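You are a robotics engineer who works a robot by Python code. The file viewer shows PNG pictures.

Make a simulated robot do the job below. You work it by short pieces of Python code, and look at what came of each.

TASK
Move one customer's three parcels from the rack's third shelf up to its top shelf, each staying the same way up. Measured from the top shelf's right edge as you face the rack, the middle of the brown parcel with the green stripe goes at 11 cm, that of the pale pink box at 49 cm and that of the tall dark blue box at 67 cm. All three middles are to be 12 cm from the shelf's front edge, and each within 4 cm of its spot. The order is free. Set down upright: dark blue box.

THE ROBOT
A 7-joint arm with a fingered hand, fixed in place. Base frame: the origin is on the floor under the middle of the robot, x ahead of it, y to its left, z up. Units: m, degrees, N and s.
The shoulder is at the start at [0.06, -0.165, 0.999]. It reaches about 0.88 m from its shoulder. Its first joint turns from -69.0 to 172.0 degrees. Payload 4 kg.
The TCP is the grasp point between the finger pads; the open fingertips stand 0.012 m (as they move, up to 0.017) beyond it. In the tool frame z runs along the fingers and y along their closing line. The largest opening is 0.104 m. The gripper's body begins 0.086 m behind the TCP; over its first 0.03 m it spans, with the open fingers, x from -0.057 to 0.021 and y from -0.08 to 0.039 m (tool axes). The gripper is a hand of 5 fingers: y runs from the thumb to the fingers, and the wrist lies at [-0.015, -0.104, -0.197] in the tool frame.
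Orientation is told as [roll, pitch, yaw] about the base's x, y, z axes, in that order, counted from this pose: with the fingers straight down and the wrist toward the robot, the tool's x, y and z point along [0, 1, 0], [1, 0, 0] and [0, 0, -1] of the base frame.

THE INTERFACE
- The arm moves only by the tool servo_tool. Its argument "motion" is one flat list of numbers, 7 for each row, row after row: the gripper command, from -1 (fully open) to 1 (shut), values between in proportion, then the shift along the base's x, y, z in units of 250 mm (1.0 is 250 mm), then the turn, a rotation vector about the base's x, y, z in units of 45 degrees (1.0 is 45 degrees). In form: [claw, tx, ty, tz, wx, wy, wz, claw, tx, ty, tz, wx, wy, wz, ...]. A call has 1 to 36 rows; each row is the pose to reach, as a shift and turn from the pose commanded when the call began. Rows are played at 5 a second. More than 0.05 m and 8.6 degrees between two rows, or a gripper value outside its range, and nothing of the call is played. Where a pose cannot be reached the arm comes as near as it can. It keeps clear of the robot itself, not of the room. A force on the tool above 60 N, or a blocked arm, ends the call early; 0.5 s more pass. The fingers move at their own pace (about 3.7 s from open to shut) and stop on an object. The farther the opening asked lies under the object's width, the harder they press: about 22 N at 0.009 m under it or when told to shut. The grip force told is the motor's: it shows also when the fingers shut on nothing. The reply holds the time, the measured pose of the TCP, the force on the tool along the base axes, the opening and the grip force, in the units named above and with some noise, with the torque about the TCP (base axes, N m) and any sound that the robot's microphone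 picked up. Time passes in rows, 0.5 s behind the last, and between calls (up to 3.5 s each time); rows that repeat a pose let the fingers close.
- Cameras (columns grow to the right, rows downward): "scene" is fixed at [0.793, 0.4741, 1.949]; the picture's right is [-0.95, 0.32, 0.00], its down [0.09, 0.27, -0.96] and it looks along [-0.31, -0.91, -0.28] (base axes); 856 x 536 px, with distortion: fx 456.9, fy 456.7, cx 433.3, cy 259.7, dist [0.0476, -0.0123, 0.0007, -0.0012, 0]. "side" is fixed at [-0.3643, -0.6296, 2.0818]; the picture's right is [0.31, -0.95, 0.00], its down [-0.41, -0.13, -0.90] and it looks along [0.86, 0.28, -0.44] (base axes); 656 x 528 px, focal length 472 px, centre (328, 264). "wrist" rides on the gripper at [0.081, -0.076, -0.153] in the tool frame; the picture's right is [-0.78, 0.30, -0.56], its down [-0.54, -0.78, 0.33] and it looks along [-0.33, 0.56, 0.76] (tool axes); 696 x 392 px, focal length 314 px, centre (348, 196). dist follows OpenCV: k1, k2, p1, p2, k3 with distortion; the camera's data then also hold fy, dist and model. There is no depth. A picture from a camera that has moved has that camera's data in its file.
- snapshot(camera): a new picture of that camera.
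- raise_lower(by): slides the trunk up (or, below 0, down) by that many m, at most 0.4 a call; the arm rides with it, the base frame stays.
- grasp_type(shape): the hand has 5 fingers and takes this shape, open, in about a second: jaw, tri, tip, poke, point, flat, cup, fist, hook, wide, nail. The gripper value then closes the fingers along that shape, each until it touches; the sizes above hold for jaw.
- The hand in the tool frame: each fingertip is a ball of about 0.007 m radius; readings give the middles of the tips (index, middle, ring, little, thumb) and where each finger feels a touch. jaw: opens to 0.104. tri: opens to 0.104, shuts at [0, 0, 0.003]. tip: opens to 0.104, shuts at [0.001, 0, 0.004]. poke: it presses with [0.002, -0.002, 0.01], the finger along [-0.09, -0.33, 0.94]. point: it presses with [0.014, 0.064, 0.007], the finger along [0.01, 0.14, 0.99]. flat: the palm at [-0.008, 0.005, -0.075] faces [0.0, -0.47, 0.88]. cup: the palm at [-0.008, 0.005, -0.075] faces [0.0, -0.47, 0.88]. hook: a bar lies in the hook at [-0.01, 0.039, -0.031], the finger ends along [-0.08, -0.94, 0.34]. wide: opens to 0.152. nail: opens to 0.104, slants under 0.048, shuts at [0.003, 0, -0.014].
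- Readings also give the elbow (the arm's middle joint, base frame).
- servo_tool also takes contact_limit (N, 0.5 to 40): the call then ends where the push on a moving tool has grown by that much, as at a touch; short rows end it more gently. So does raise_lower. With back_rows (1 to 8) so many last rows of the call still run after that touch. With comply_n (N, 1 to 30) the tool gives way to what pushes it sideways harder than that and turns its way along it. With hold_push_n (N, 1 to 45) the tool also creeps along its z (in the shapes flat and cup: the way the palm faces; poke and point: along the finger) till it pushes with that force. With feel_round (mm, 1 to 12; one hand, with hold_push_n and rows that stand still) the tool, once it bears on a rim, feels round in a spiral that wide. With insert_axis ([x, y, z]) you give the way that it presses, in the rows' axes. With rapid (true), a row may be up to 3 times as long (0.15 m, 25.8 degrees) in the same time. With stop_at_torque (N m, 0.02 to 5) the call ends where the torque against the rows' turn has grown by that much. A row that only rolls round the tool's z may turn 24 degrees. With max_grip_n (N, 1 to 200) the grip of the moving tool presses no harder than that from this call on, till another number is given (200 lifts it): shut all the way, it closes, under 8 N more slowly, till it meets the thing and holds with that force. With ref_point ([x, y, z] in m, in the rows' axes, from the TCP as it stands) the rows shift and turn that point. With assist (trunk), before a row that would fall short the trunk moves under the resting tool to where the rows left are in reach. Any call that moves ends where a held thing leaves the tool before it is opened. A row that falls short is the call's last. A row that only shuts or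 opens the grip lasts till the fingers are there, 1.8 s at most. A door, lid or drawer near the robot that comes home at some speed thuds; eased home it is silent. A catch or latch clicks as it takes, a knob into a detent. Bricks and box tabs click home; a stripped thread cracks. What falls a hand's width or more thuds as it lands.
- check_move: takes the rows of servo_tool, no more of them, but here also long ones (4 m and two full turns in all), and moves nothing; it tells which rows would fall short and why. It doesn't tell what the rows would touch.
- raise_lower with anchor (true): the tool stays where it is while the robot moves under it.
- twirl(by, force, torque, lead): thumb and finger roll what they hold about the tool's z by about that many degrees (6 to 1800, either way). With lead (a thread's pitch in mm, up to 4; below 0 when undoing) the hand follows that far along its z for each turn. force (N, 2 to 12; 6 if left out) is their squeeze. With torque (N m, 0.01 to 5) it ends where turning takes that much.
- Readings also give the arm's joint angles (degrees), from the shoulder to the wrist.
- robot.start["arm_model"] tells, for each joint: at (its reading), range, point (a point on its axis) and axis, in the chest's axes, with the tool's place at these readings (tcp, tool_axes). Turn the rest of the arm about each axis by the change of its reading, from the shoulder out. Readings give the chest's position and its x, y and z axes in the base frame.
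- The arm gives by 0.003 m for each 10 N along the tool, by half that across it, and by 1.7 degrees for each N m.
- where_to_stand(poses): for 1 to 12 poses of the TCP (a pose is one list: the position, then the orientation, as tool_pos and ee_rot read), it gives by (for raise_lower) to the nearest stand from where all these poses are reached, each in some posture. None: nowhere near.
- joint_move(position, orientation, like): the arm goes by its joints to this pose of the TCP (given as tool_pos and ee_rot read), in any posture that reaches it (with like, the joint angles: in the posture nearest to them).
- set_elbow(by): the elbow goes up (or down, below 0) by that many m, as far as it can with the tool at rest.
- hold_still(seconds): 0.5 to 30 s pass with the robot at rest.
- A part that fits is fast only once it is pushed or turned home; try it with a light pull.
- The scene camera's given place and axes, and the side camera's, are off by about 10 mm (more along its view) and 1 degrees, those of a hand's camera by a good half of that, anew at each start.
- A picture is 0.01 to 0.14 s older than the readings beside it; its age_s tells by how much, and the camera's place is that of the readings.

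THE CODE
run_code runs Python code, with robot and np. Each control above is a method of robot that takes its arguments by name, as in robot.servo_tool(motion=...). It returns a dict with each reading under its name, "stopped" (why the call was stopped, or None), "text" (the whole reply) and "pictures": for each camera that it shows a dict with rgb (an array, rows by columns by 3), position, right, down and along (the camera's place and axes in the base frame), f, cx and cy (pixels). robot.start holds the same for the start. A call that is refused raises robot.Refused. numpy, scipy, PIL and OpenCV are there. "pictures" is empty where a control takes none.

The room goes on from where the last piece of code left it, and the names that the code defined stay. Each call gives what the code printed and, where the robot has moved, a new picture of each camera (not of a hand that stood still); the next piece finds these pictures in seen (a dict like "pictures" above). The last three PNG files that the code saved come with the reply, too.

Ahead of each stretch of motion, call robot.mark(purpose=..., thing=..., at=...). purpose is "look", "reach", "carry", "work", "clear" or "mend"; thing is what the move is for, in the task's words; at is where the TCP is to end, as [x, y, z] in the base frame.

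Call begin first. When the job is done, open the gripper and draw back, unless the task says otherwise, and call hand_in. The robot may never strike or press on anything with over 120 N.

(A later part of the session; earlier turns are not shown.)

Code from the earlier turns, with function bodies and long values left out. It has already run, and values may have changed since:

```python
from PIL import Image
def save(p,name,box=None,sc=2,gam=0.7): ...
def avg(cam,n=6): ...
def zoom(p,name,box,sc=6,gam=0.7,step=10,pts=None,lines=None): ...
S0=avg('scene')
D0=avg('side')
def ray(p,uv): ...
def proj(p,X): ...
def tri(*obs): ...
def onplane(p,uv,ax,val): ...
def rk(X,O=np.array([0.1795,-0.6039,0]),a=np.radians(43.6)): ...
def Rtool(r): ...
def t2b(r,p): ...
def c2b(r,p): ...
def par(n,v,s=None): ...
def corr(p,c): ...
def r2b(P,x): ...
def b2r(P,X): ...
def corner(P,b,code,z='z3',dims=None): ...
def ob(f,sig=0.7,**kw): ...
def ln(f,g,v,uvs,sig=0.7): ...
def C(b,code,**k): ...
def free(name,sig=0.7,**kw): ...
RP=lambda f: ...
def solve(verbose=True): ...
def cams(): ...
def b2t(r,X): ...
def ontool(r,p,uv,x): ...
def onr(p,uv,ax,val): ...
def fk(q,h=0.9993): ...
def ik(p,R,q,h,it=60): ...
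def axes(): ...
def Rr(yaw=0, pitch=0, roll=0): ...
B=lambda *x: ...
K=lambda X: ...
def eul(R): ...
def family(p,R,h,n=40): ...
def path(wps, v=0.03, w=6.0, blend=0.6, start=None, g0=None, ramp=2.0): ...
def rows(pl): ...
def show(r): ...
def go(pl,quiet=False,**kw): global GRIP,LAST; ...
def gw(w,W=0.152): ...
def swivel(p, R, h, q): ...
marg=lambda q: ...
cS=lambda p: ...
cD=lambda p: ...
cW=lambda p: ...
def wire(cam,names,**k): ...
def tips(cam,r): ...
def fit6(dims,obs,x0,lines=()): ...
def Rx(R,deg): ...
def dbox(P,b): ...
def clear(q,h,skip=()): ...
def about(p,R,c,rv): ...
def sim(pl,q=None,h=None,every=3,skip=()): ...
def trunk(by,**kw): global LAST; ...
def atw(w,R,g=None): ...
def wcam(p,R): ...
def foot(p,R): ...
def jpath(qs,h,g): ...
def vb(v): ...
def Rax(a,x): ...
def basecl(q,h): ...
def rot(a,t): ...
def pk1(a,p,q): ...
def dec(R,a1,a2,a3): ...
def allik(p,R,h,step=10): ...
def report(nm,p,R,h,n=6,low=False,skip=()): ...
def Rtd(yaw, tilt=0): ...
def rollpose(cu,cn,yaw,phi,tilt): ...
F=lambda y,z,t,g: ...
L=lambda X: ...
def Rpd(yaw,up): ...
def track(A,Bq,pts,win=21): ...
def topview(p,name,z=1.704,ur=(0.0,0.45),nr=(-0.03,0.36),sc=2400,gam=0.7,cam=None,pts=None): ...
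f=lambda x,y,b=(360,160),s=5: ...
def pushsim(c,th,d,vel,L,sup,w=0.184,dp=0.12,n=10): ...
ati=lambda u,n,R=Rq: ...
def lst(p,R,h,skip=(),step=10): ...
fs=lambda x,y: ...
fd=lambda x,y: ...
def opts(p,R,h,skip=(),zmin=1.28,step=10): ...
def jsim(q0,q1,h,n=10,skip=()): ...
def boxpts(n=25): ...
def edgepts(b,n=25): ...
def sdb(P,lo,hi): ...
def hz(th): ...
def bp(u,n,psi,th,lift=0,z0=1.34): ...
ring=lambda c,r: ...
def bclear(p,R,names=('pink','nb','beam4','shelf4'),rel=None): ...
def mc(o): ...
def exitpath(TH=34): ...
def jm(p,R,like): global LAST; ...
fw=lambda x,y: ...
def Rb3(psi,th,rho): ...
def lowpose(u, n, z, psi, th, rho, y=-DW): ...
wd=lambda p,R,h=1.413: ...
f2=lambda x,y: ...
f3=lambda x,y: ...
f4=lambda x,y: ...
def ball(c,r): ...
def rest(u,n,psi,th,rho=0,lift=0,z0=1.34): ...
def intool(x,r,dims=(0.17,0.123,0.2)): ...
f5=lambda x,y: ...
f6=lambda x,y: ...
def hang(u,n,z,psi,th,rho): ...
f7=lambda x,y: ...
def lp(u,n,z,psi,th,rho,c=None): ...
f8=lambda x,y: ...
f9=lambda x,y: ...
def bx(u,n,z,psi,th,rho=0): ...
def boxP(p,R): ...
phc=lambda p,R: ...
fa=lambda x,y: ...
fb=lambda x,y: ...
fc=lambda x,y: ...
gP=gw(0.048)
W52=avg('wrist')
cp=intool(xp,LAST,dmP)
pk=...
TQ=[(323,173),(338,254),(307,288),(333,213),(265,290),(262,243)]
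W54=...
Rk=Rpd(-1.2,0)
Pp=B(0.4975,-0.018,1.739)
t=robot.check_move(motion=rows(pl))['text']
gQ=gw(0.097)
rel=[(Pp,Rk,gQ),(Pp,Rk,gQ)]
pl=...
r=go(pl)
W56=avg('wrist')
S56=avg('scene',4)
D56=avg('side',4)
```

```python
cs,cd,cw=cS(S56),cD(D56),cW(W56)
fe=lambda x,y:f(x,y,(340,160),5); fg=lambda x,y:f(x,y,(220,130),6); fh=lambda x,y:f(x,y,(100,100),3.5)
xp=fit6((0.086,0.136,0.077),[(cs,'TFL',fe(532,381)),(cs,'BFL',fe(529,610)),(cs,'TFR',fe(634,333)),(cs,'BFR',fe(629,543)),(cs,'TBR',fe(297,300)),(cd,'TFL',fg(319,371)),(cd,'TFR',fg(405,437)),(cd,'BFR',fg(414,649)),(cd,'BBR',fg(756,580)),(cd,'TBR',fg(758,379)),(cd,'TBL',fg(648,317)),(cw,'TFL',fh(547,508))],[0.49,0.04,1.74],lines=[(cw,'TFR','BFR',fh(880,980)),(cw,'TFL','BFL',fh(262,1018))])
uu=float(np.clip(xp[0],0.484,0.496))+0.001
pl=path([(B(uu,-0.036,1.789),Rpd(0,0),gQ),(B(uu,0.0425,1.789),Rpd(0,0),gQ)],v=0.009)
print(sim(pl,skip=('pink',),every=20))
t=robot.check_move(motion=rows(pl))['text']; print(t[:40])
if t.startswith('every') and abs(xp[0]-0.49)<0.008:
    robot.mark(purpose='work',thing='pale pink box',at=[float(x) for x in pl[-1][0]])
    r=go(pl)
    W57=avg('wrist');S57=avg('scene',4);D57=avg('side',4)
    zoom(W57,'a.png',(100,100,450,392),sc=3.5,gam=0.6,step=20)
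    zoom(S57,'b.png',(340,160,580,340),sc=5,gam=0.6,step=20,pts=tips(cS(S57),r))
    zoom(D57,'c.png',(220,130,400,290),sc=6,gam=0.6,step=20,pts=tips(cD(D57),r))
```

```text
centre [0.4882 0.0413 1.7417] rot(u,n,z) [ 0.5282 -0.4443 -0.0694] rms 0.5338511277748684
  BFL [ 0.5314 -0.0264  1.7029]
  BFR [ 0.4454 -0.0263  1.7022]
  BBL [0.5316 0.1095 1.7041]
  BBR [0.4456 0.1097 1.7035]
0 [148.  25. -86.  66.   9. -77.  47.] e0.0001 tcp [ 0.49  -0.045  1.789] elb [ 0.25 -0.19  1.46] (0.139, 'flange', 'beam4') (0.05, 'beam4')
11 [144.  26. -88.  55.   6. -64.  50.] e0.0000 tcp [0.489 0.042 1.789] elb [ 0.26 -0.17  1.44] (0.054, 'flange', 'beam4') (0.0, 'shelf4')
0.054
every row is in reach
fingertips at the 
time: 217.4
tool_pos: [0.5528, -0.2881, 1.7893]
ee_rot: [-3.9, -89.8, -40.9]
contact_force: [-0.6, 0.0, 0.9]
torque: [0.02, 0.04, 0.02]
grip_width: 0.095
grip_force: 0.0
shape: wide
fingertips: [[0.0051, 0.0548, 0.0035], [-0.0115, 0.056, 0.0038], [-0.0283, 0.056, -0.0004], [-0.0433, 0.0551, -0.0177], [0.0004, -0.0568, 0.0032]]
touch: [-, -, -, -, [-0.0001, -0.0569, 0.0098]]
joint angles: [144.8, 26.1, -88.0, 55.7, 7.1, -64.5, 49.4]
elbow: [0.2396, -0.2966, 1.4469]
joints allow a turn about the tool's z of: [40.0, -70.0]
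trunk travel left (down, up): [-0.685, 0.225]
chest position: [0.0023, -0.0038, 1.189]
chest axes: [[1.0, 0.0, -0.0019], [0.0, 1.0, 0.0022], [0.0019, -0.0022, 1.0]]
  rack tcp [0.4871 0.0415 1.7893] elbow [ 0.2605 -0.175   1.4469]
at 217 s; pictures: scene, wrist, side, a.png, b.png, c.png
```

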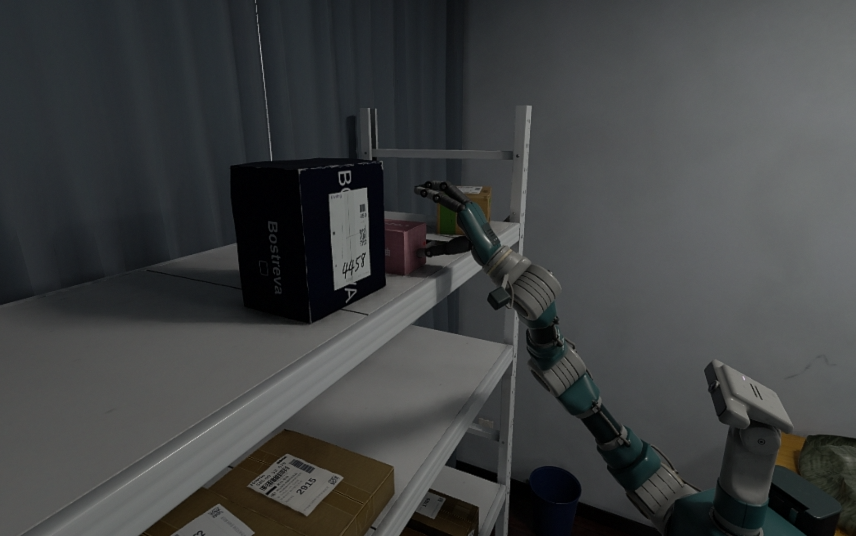

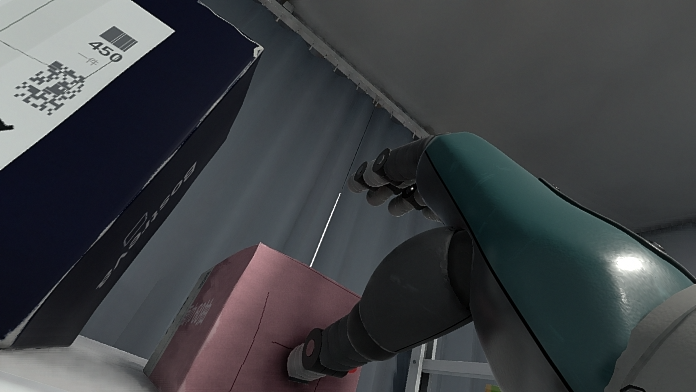

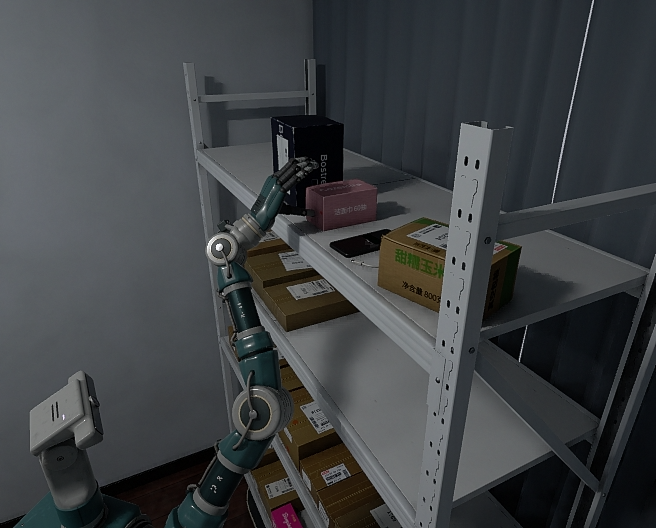

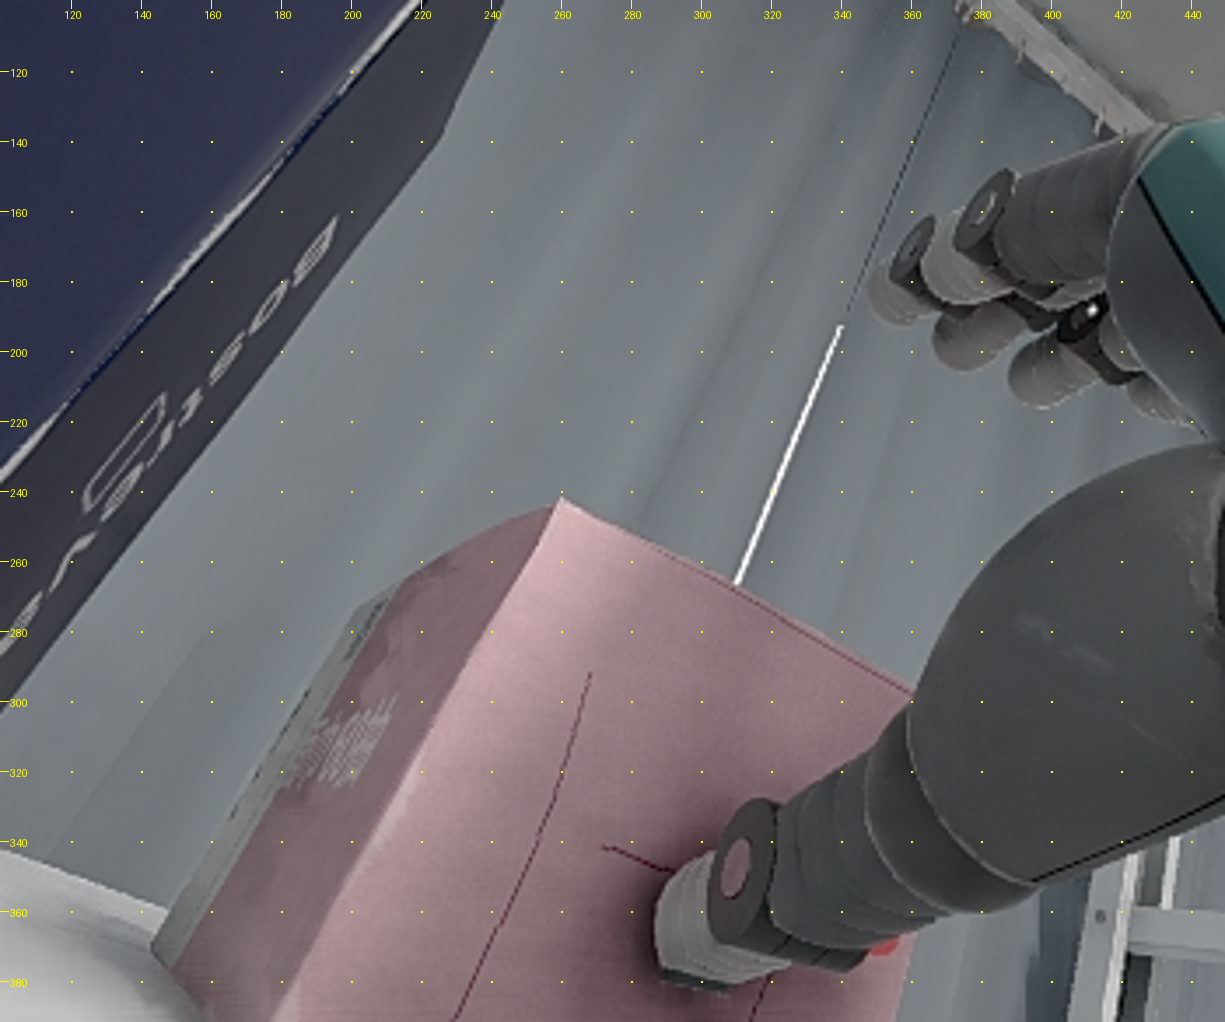

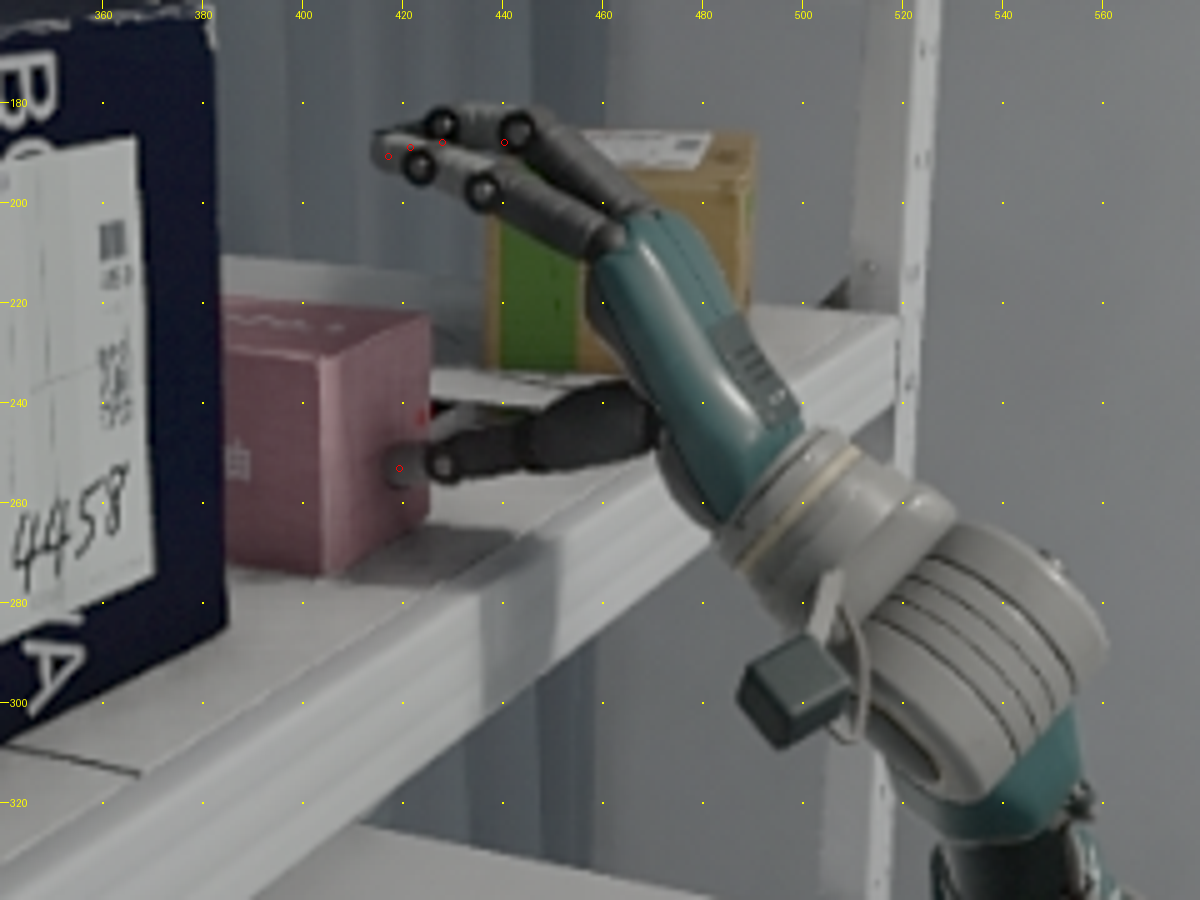

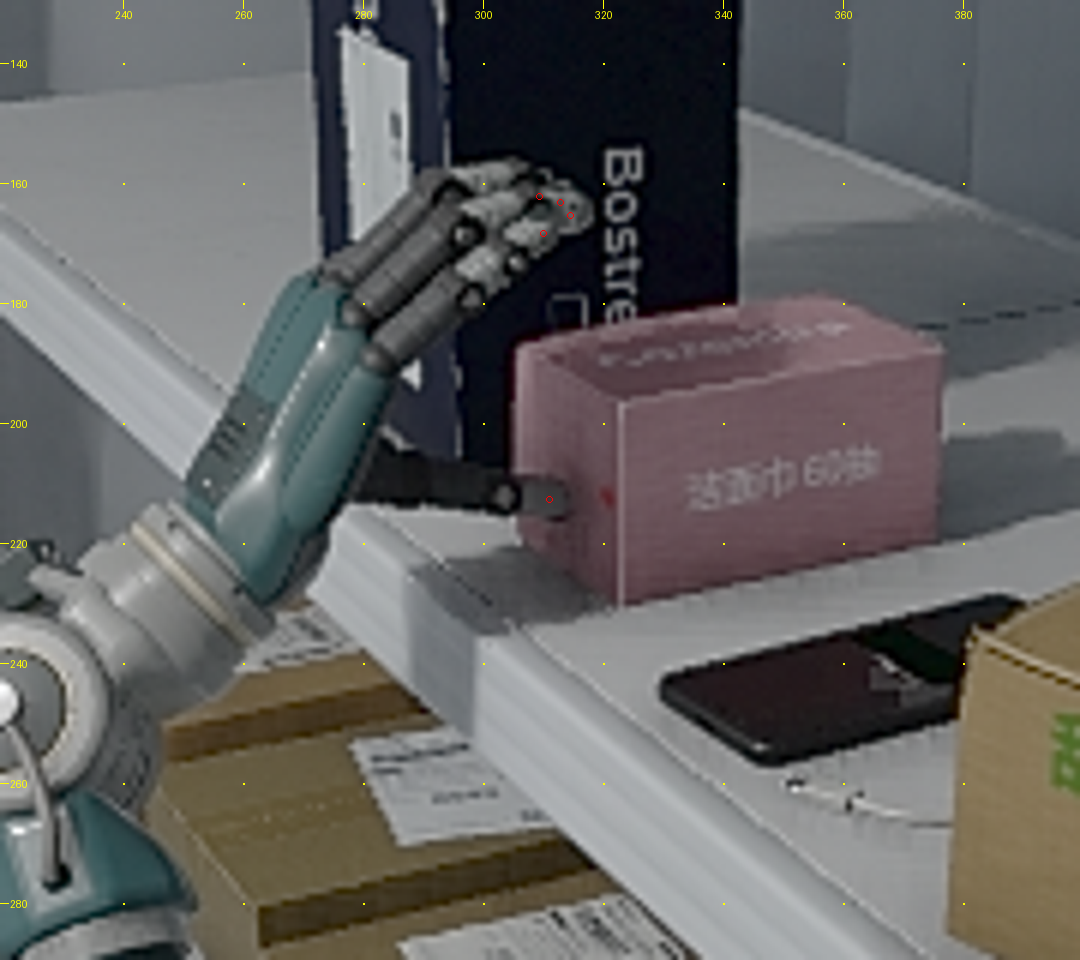

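```python
cs,cd,cw=cS(S57),cD(D57),cW(W57)
xp=fit6((0.086,0.136,0.077),[(cs,'TFL',fe(322,359)),(cs,'BFL',fe(325,578)),(cs,'TFR',fe(430,314)),(cs,'BFR',fe(430,518)),(cd,'TFL',fg(513,345)),(cd,'TFR',fg(621,405)),(cd,'BFR',fg(621,608)),(cd,'BBR',fg(938,544)),(cd,'TBR',fg(946,349)),(cd,'TBL',fg(828,293)),(cw,'TFL',fh(561,497))],[0.49,0.12,1.74])
if np.hypot(xp[0]-0.49,xp[1]-0.12)<0.015:
    pl=path([(B(0.487,-0.04,1.793),Rpd(0,0),gQ),(B(0.46,-0.18,1.77),Rpd(6,4),-1)],v=0.022,ramp=2.5)
    t=robot.check_move(motion=rows(pl))['text']; print(t[:30],sim(pl,skip=('pink',),every=30))
    if t.startswith('every'):
        robot.mark(purpose='clear',thing='pale pink box',at=[float(x) for x in pl[-1][0]])
        r=go(pl)
S58=avg('scene');D58=avg('side')
G=lambda p:(255*(np.clip(np.asarray(p['rgb'],float),0,255)/255)**0.65).astype(np.uint8)
Image.fromarray(np.vstack([G(S0),G(S58)])).resize((1284,1608),Image.BICUBIC).save('a.png')
Image.fromarray(np.hstack([G(D0)[90:,170:560],G(D58)[90:,170:560]])).resize((1716,964),Image.BICUBIC).save('b.png')
topview(S58,'c.png')
```

```text
centre [0.4886 0.1207 1.741 ] rot(u,n,z) [ 0.352   0.4607 -0.8563] rms 0.44224643042623185
  BFL [0.5303 0.0523 1.7018]
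  BFR [0.4443 0.0536 1.7025]
  BBL [0.5323 0.1883 1.7026]
  BBR [0.4463 0.1896 1.7033]
0 [144.  26. -88.  56.   7. -64.  50.] e0.0000 tcp [0.489 0.038 1.789] elb [ 0.26 -0.17  1.45] (0.058, 'flange', 'beam4') (0.0, 'shelf4')
12 [155.  28. -82.  88.  15. -91.  46.] e0.0000 tcp [ 0.46 -0.18  1.77] elb [ 0.22 -0.21  1.47] (0.172, 'elbow', 'shelf3') (0.179, 'beam4')
every row is in reach
fingerti 0.058
time: 220.5
tool_pos: [0.3738, -0.153, 1.7705]
ee_rot: [179.1, -86.3, 142.0]
contact_force: [-0.2, -1.1, -1.0]
torque: [0.02, 0.0, 0.01]
grip_width: 0.1501
grip_force: 0.1
shape: wide
fingertips: [[0.0061, 0.081, -0.0136], [-0.0111, 0.0824, -0.0131], [-0.0279, 0.0809, -0.0148], [-0.0441, 0.0731, -0.0322], [-0.0011, -0.083, -0.0138]]
joint angles: [153.0, 27.2, -77.7, 87.4, 12.4, -92.2, 42.7]
elbow: [0.1992, -0.3022, 1.4703]
joints allow a turn about the tool's z of: [100.0, -120.0]
trunk travel left (down, up): [-0.685, 0.225]
chest position: [0.0013, -0.0023, 1.1893]
chest axes: [[1.0, 0.0, -0.0012], [0.0, 1.0, 0.002], [0.0012, -0.002, 1.0]]
  rack tcp [ 0.457  -0.1808  1.7705] elbow [ 0.2281 -0.1997  1.4703]
at 220 s; pictures: scene, wrist, side, a.png, b.png, c.png
```

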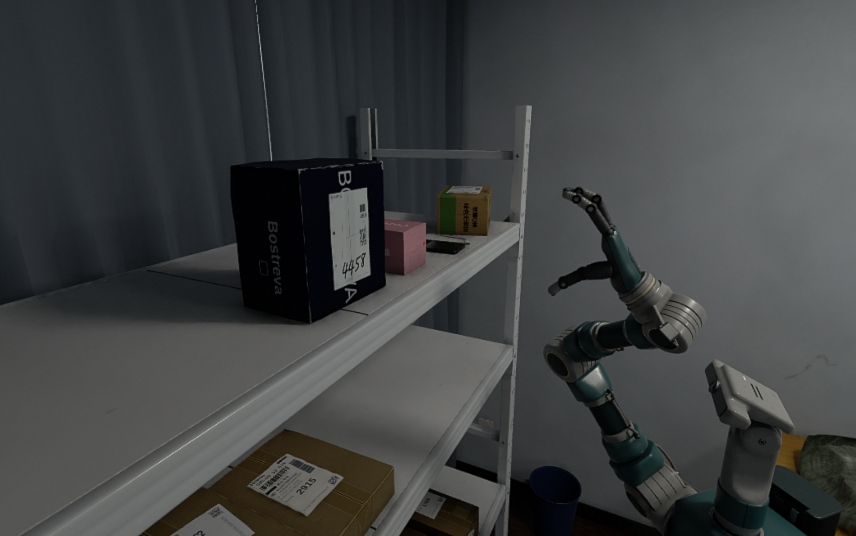

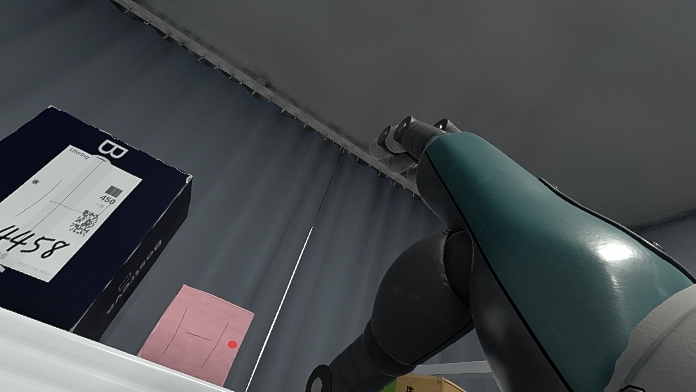

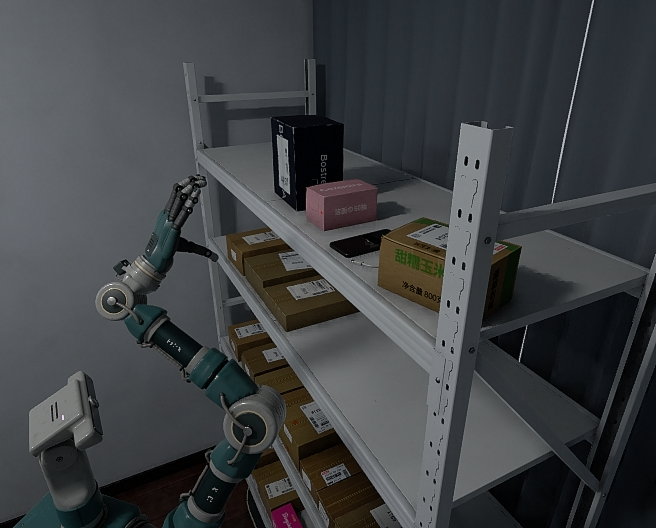

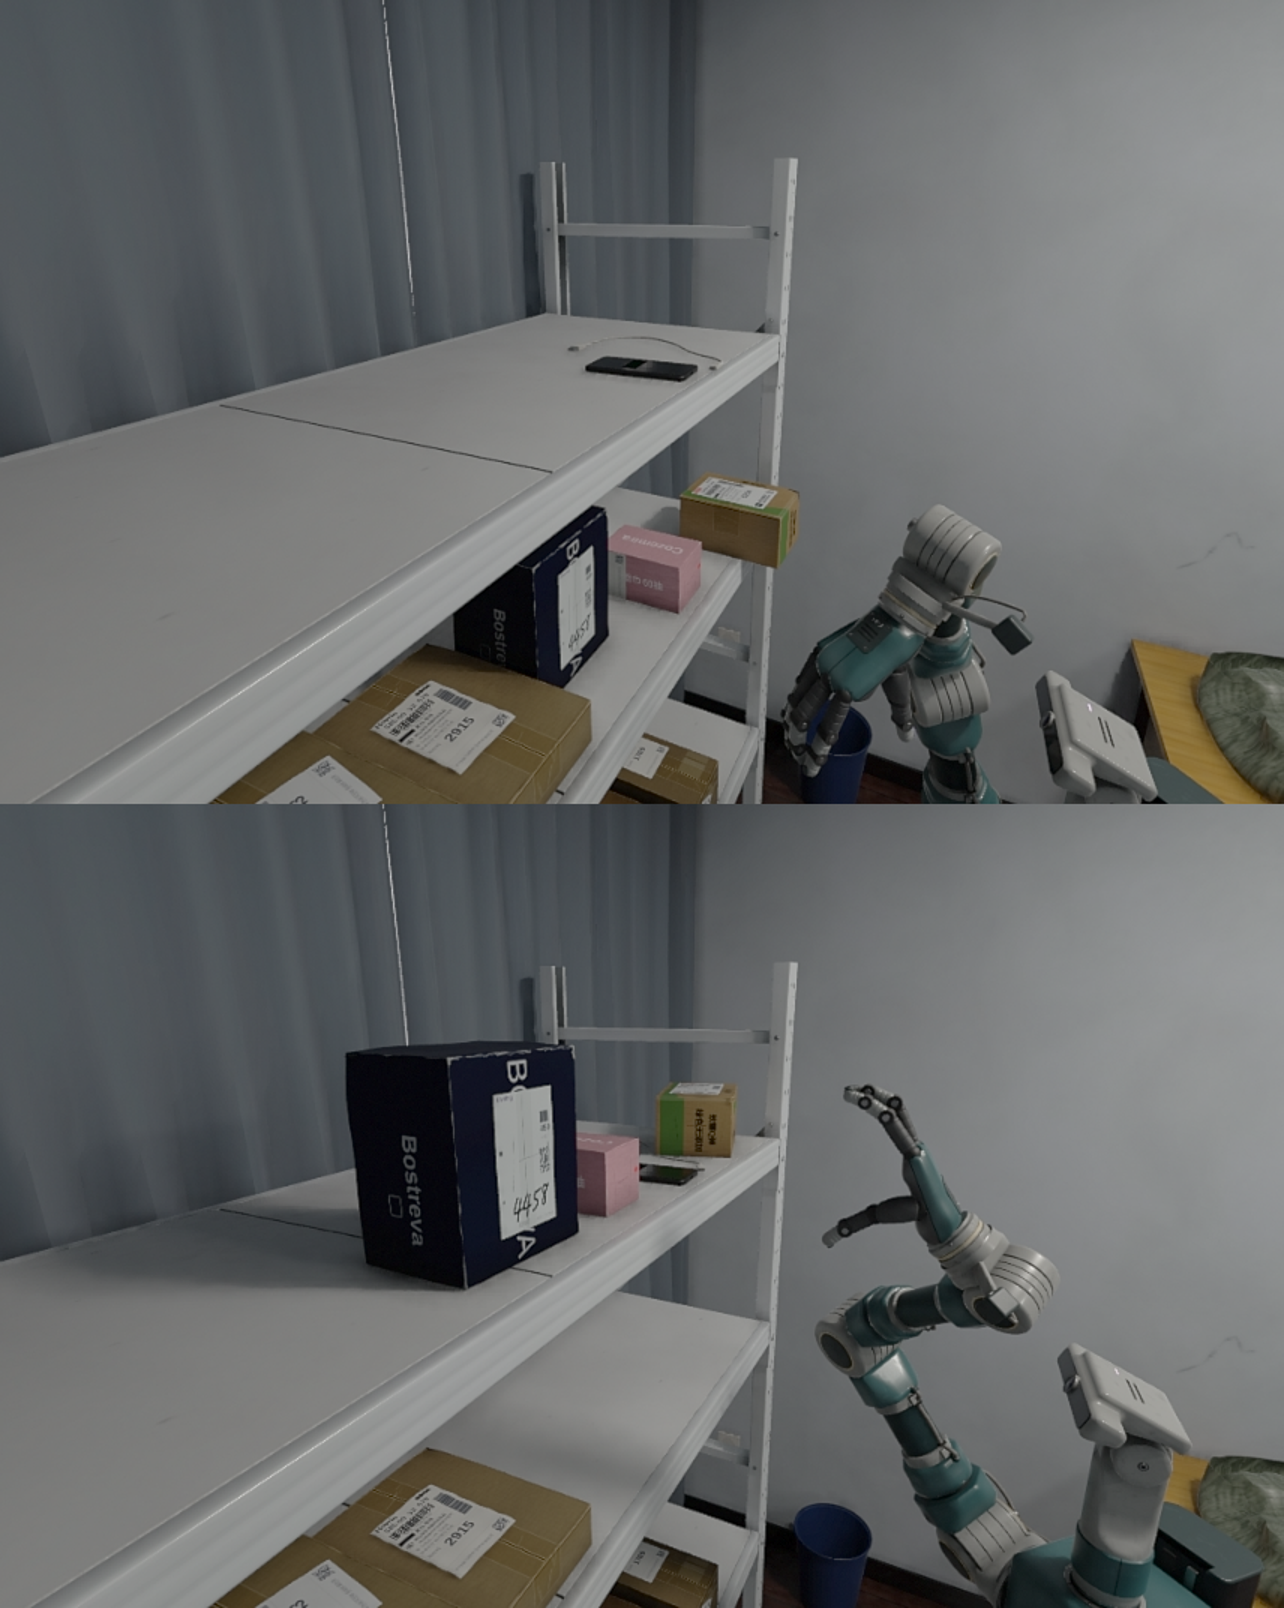

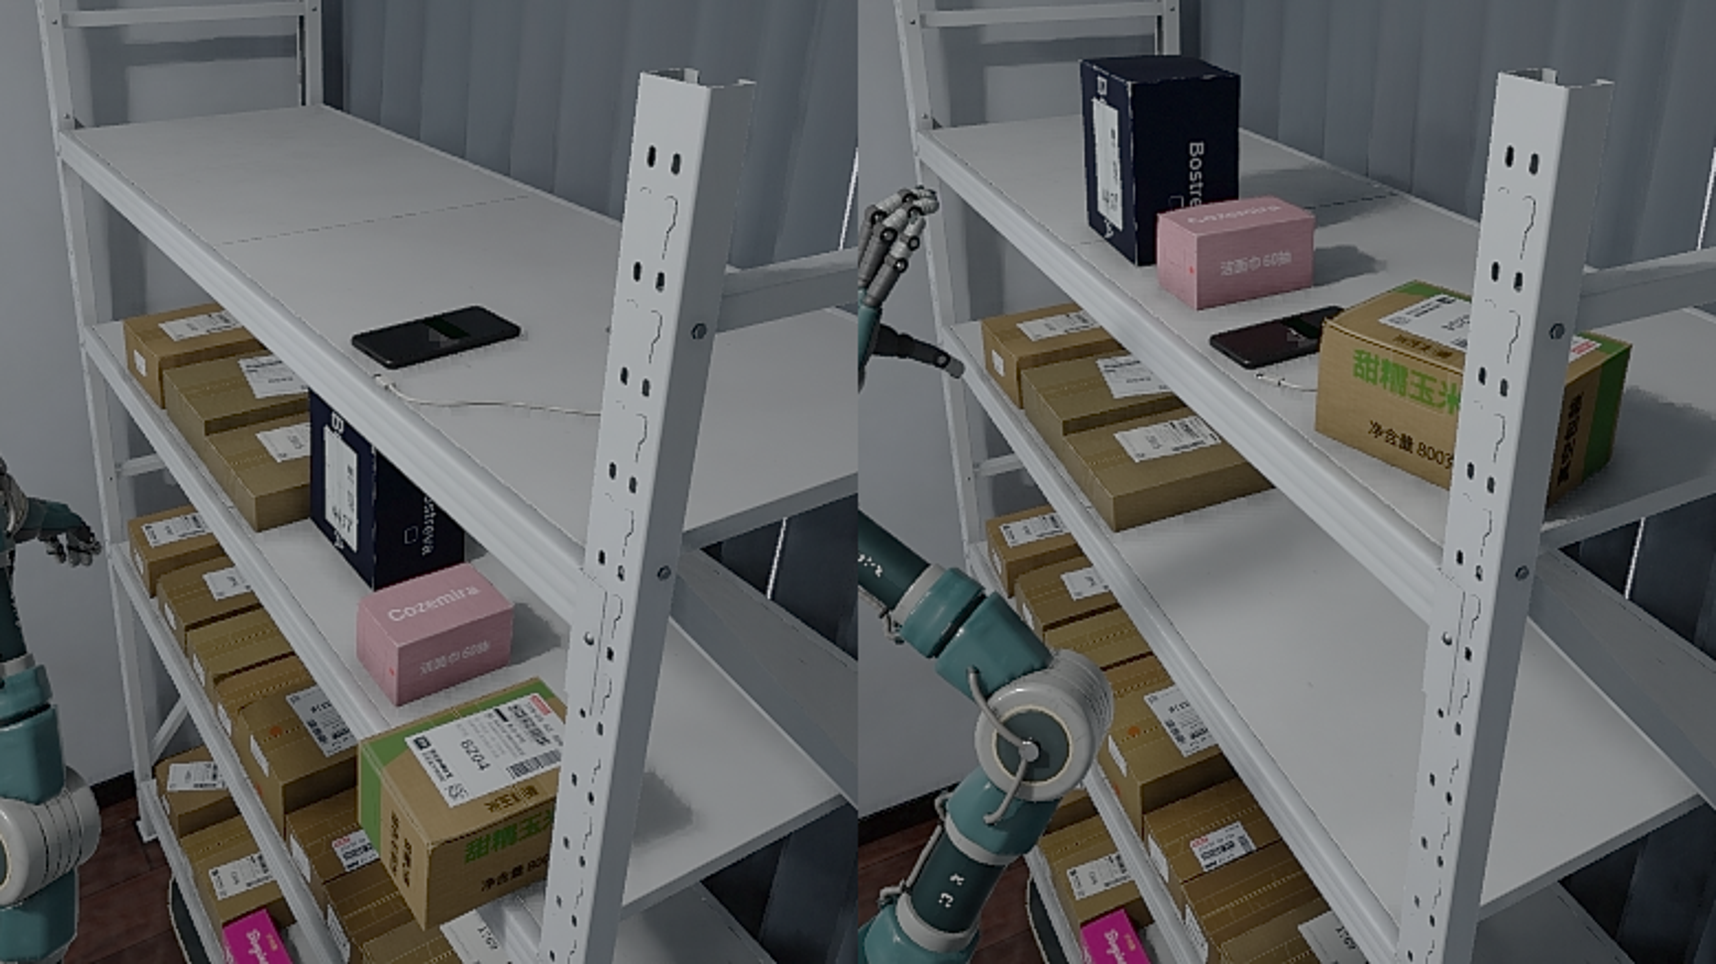

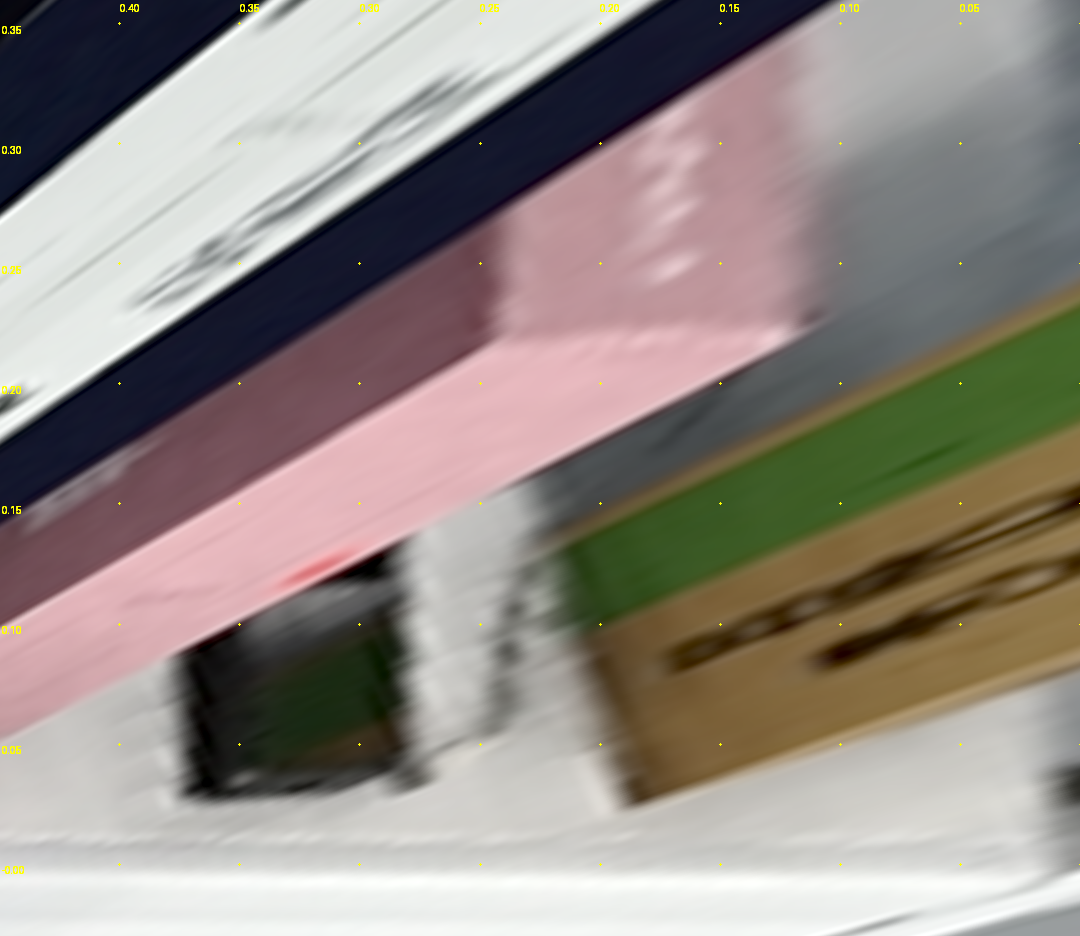

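Request:
hand_in()

```text
Handed in.
```

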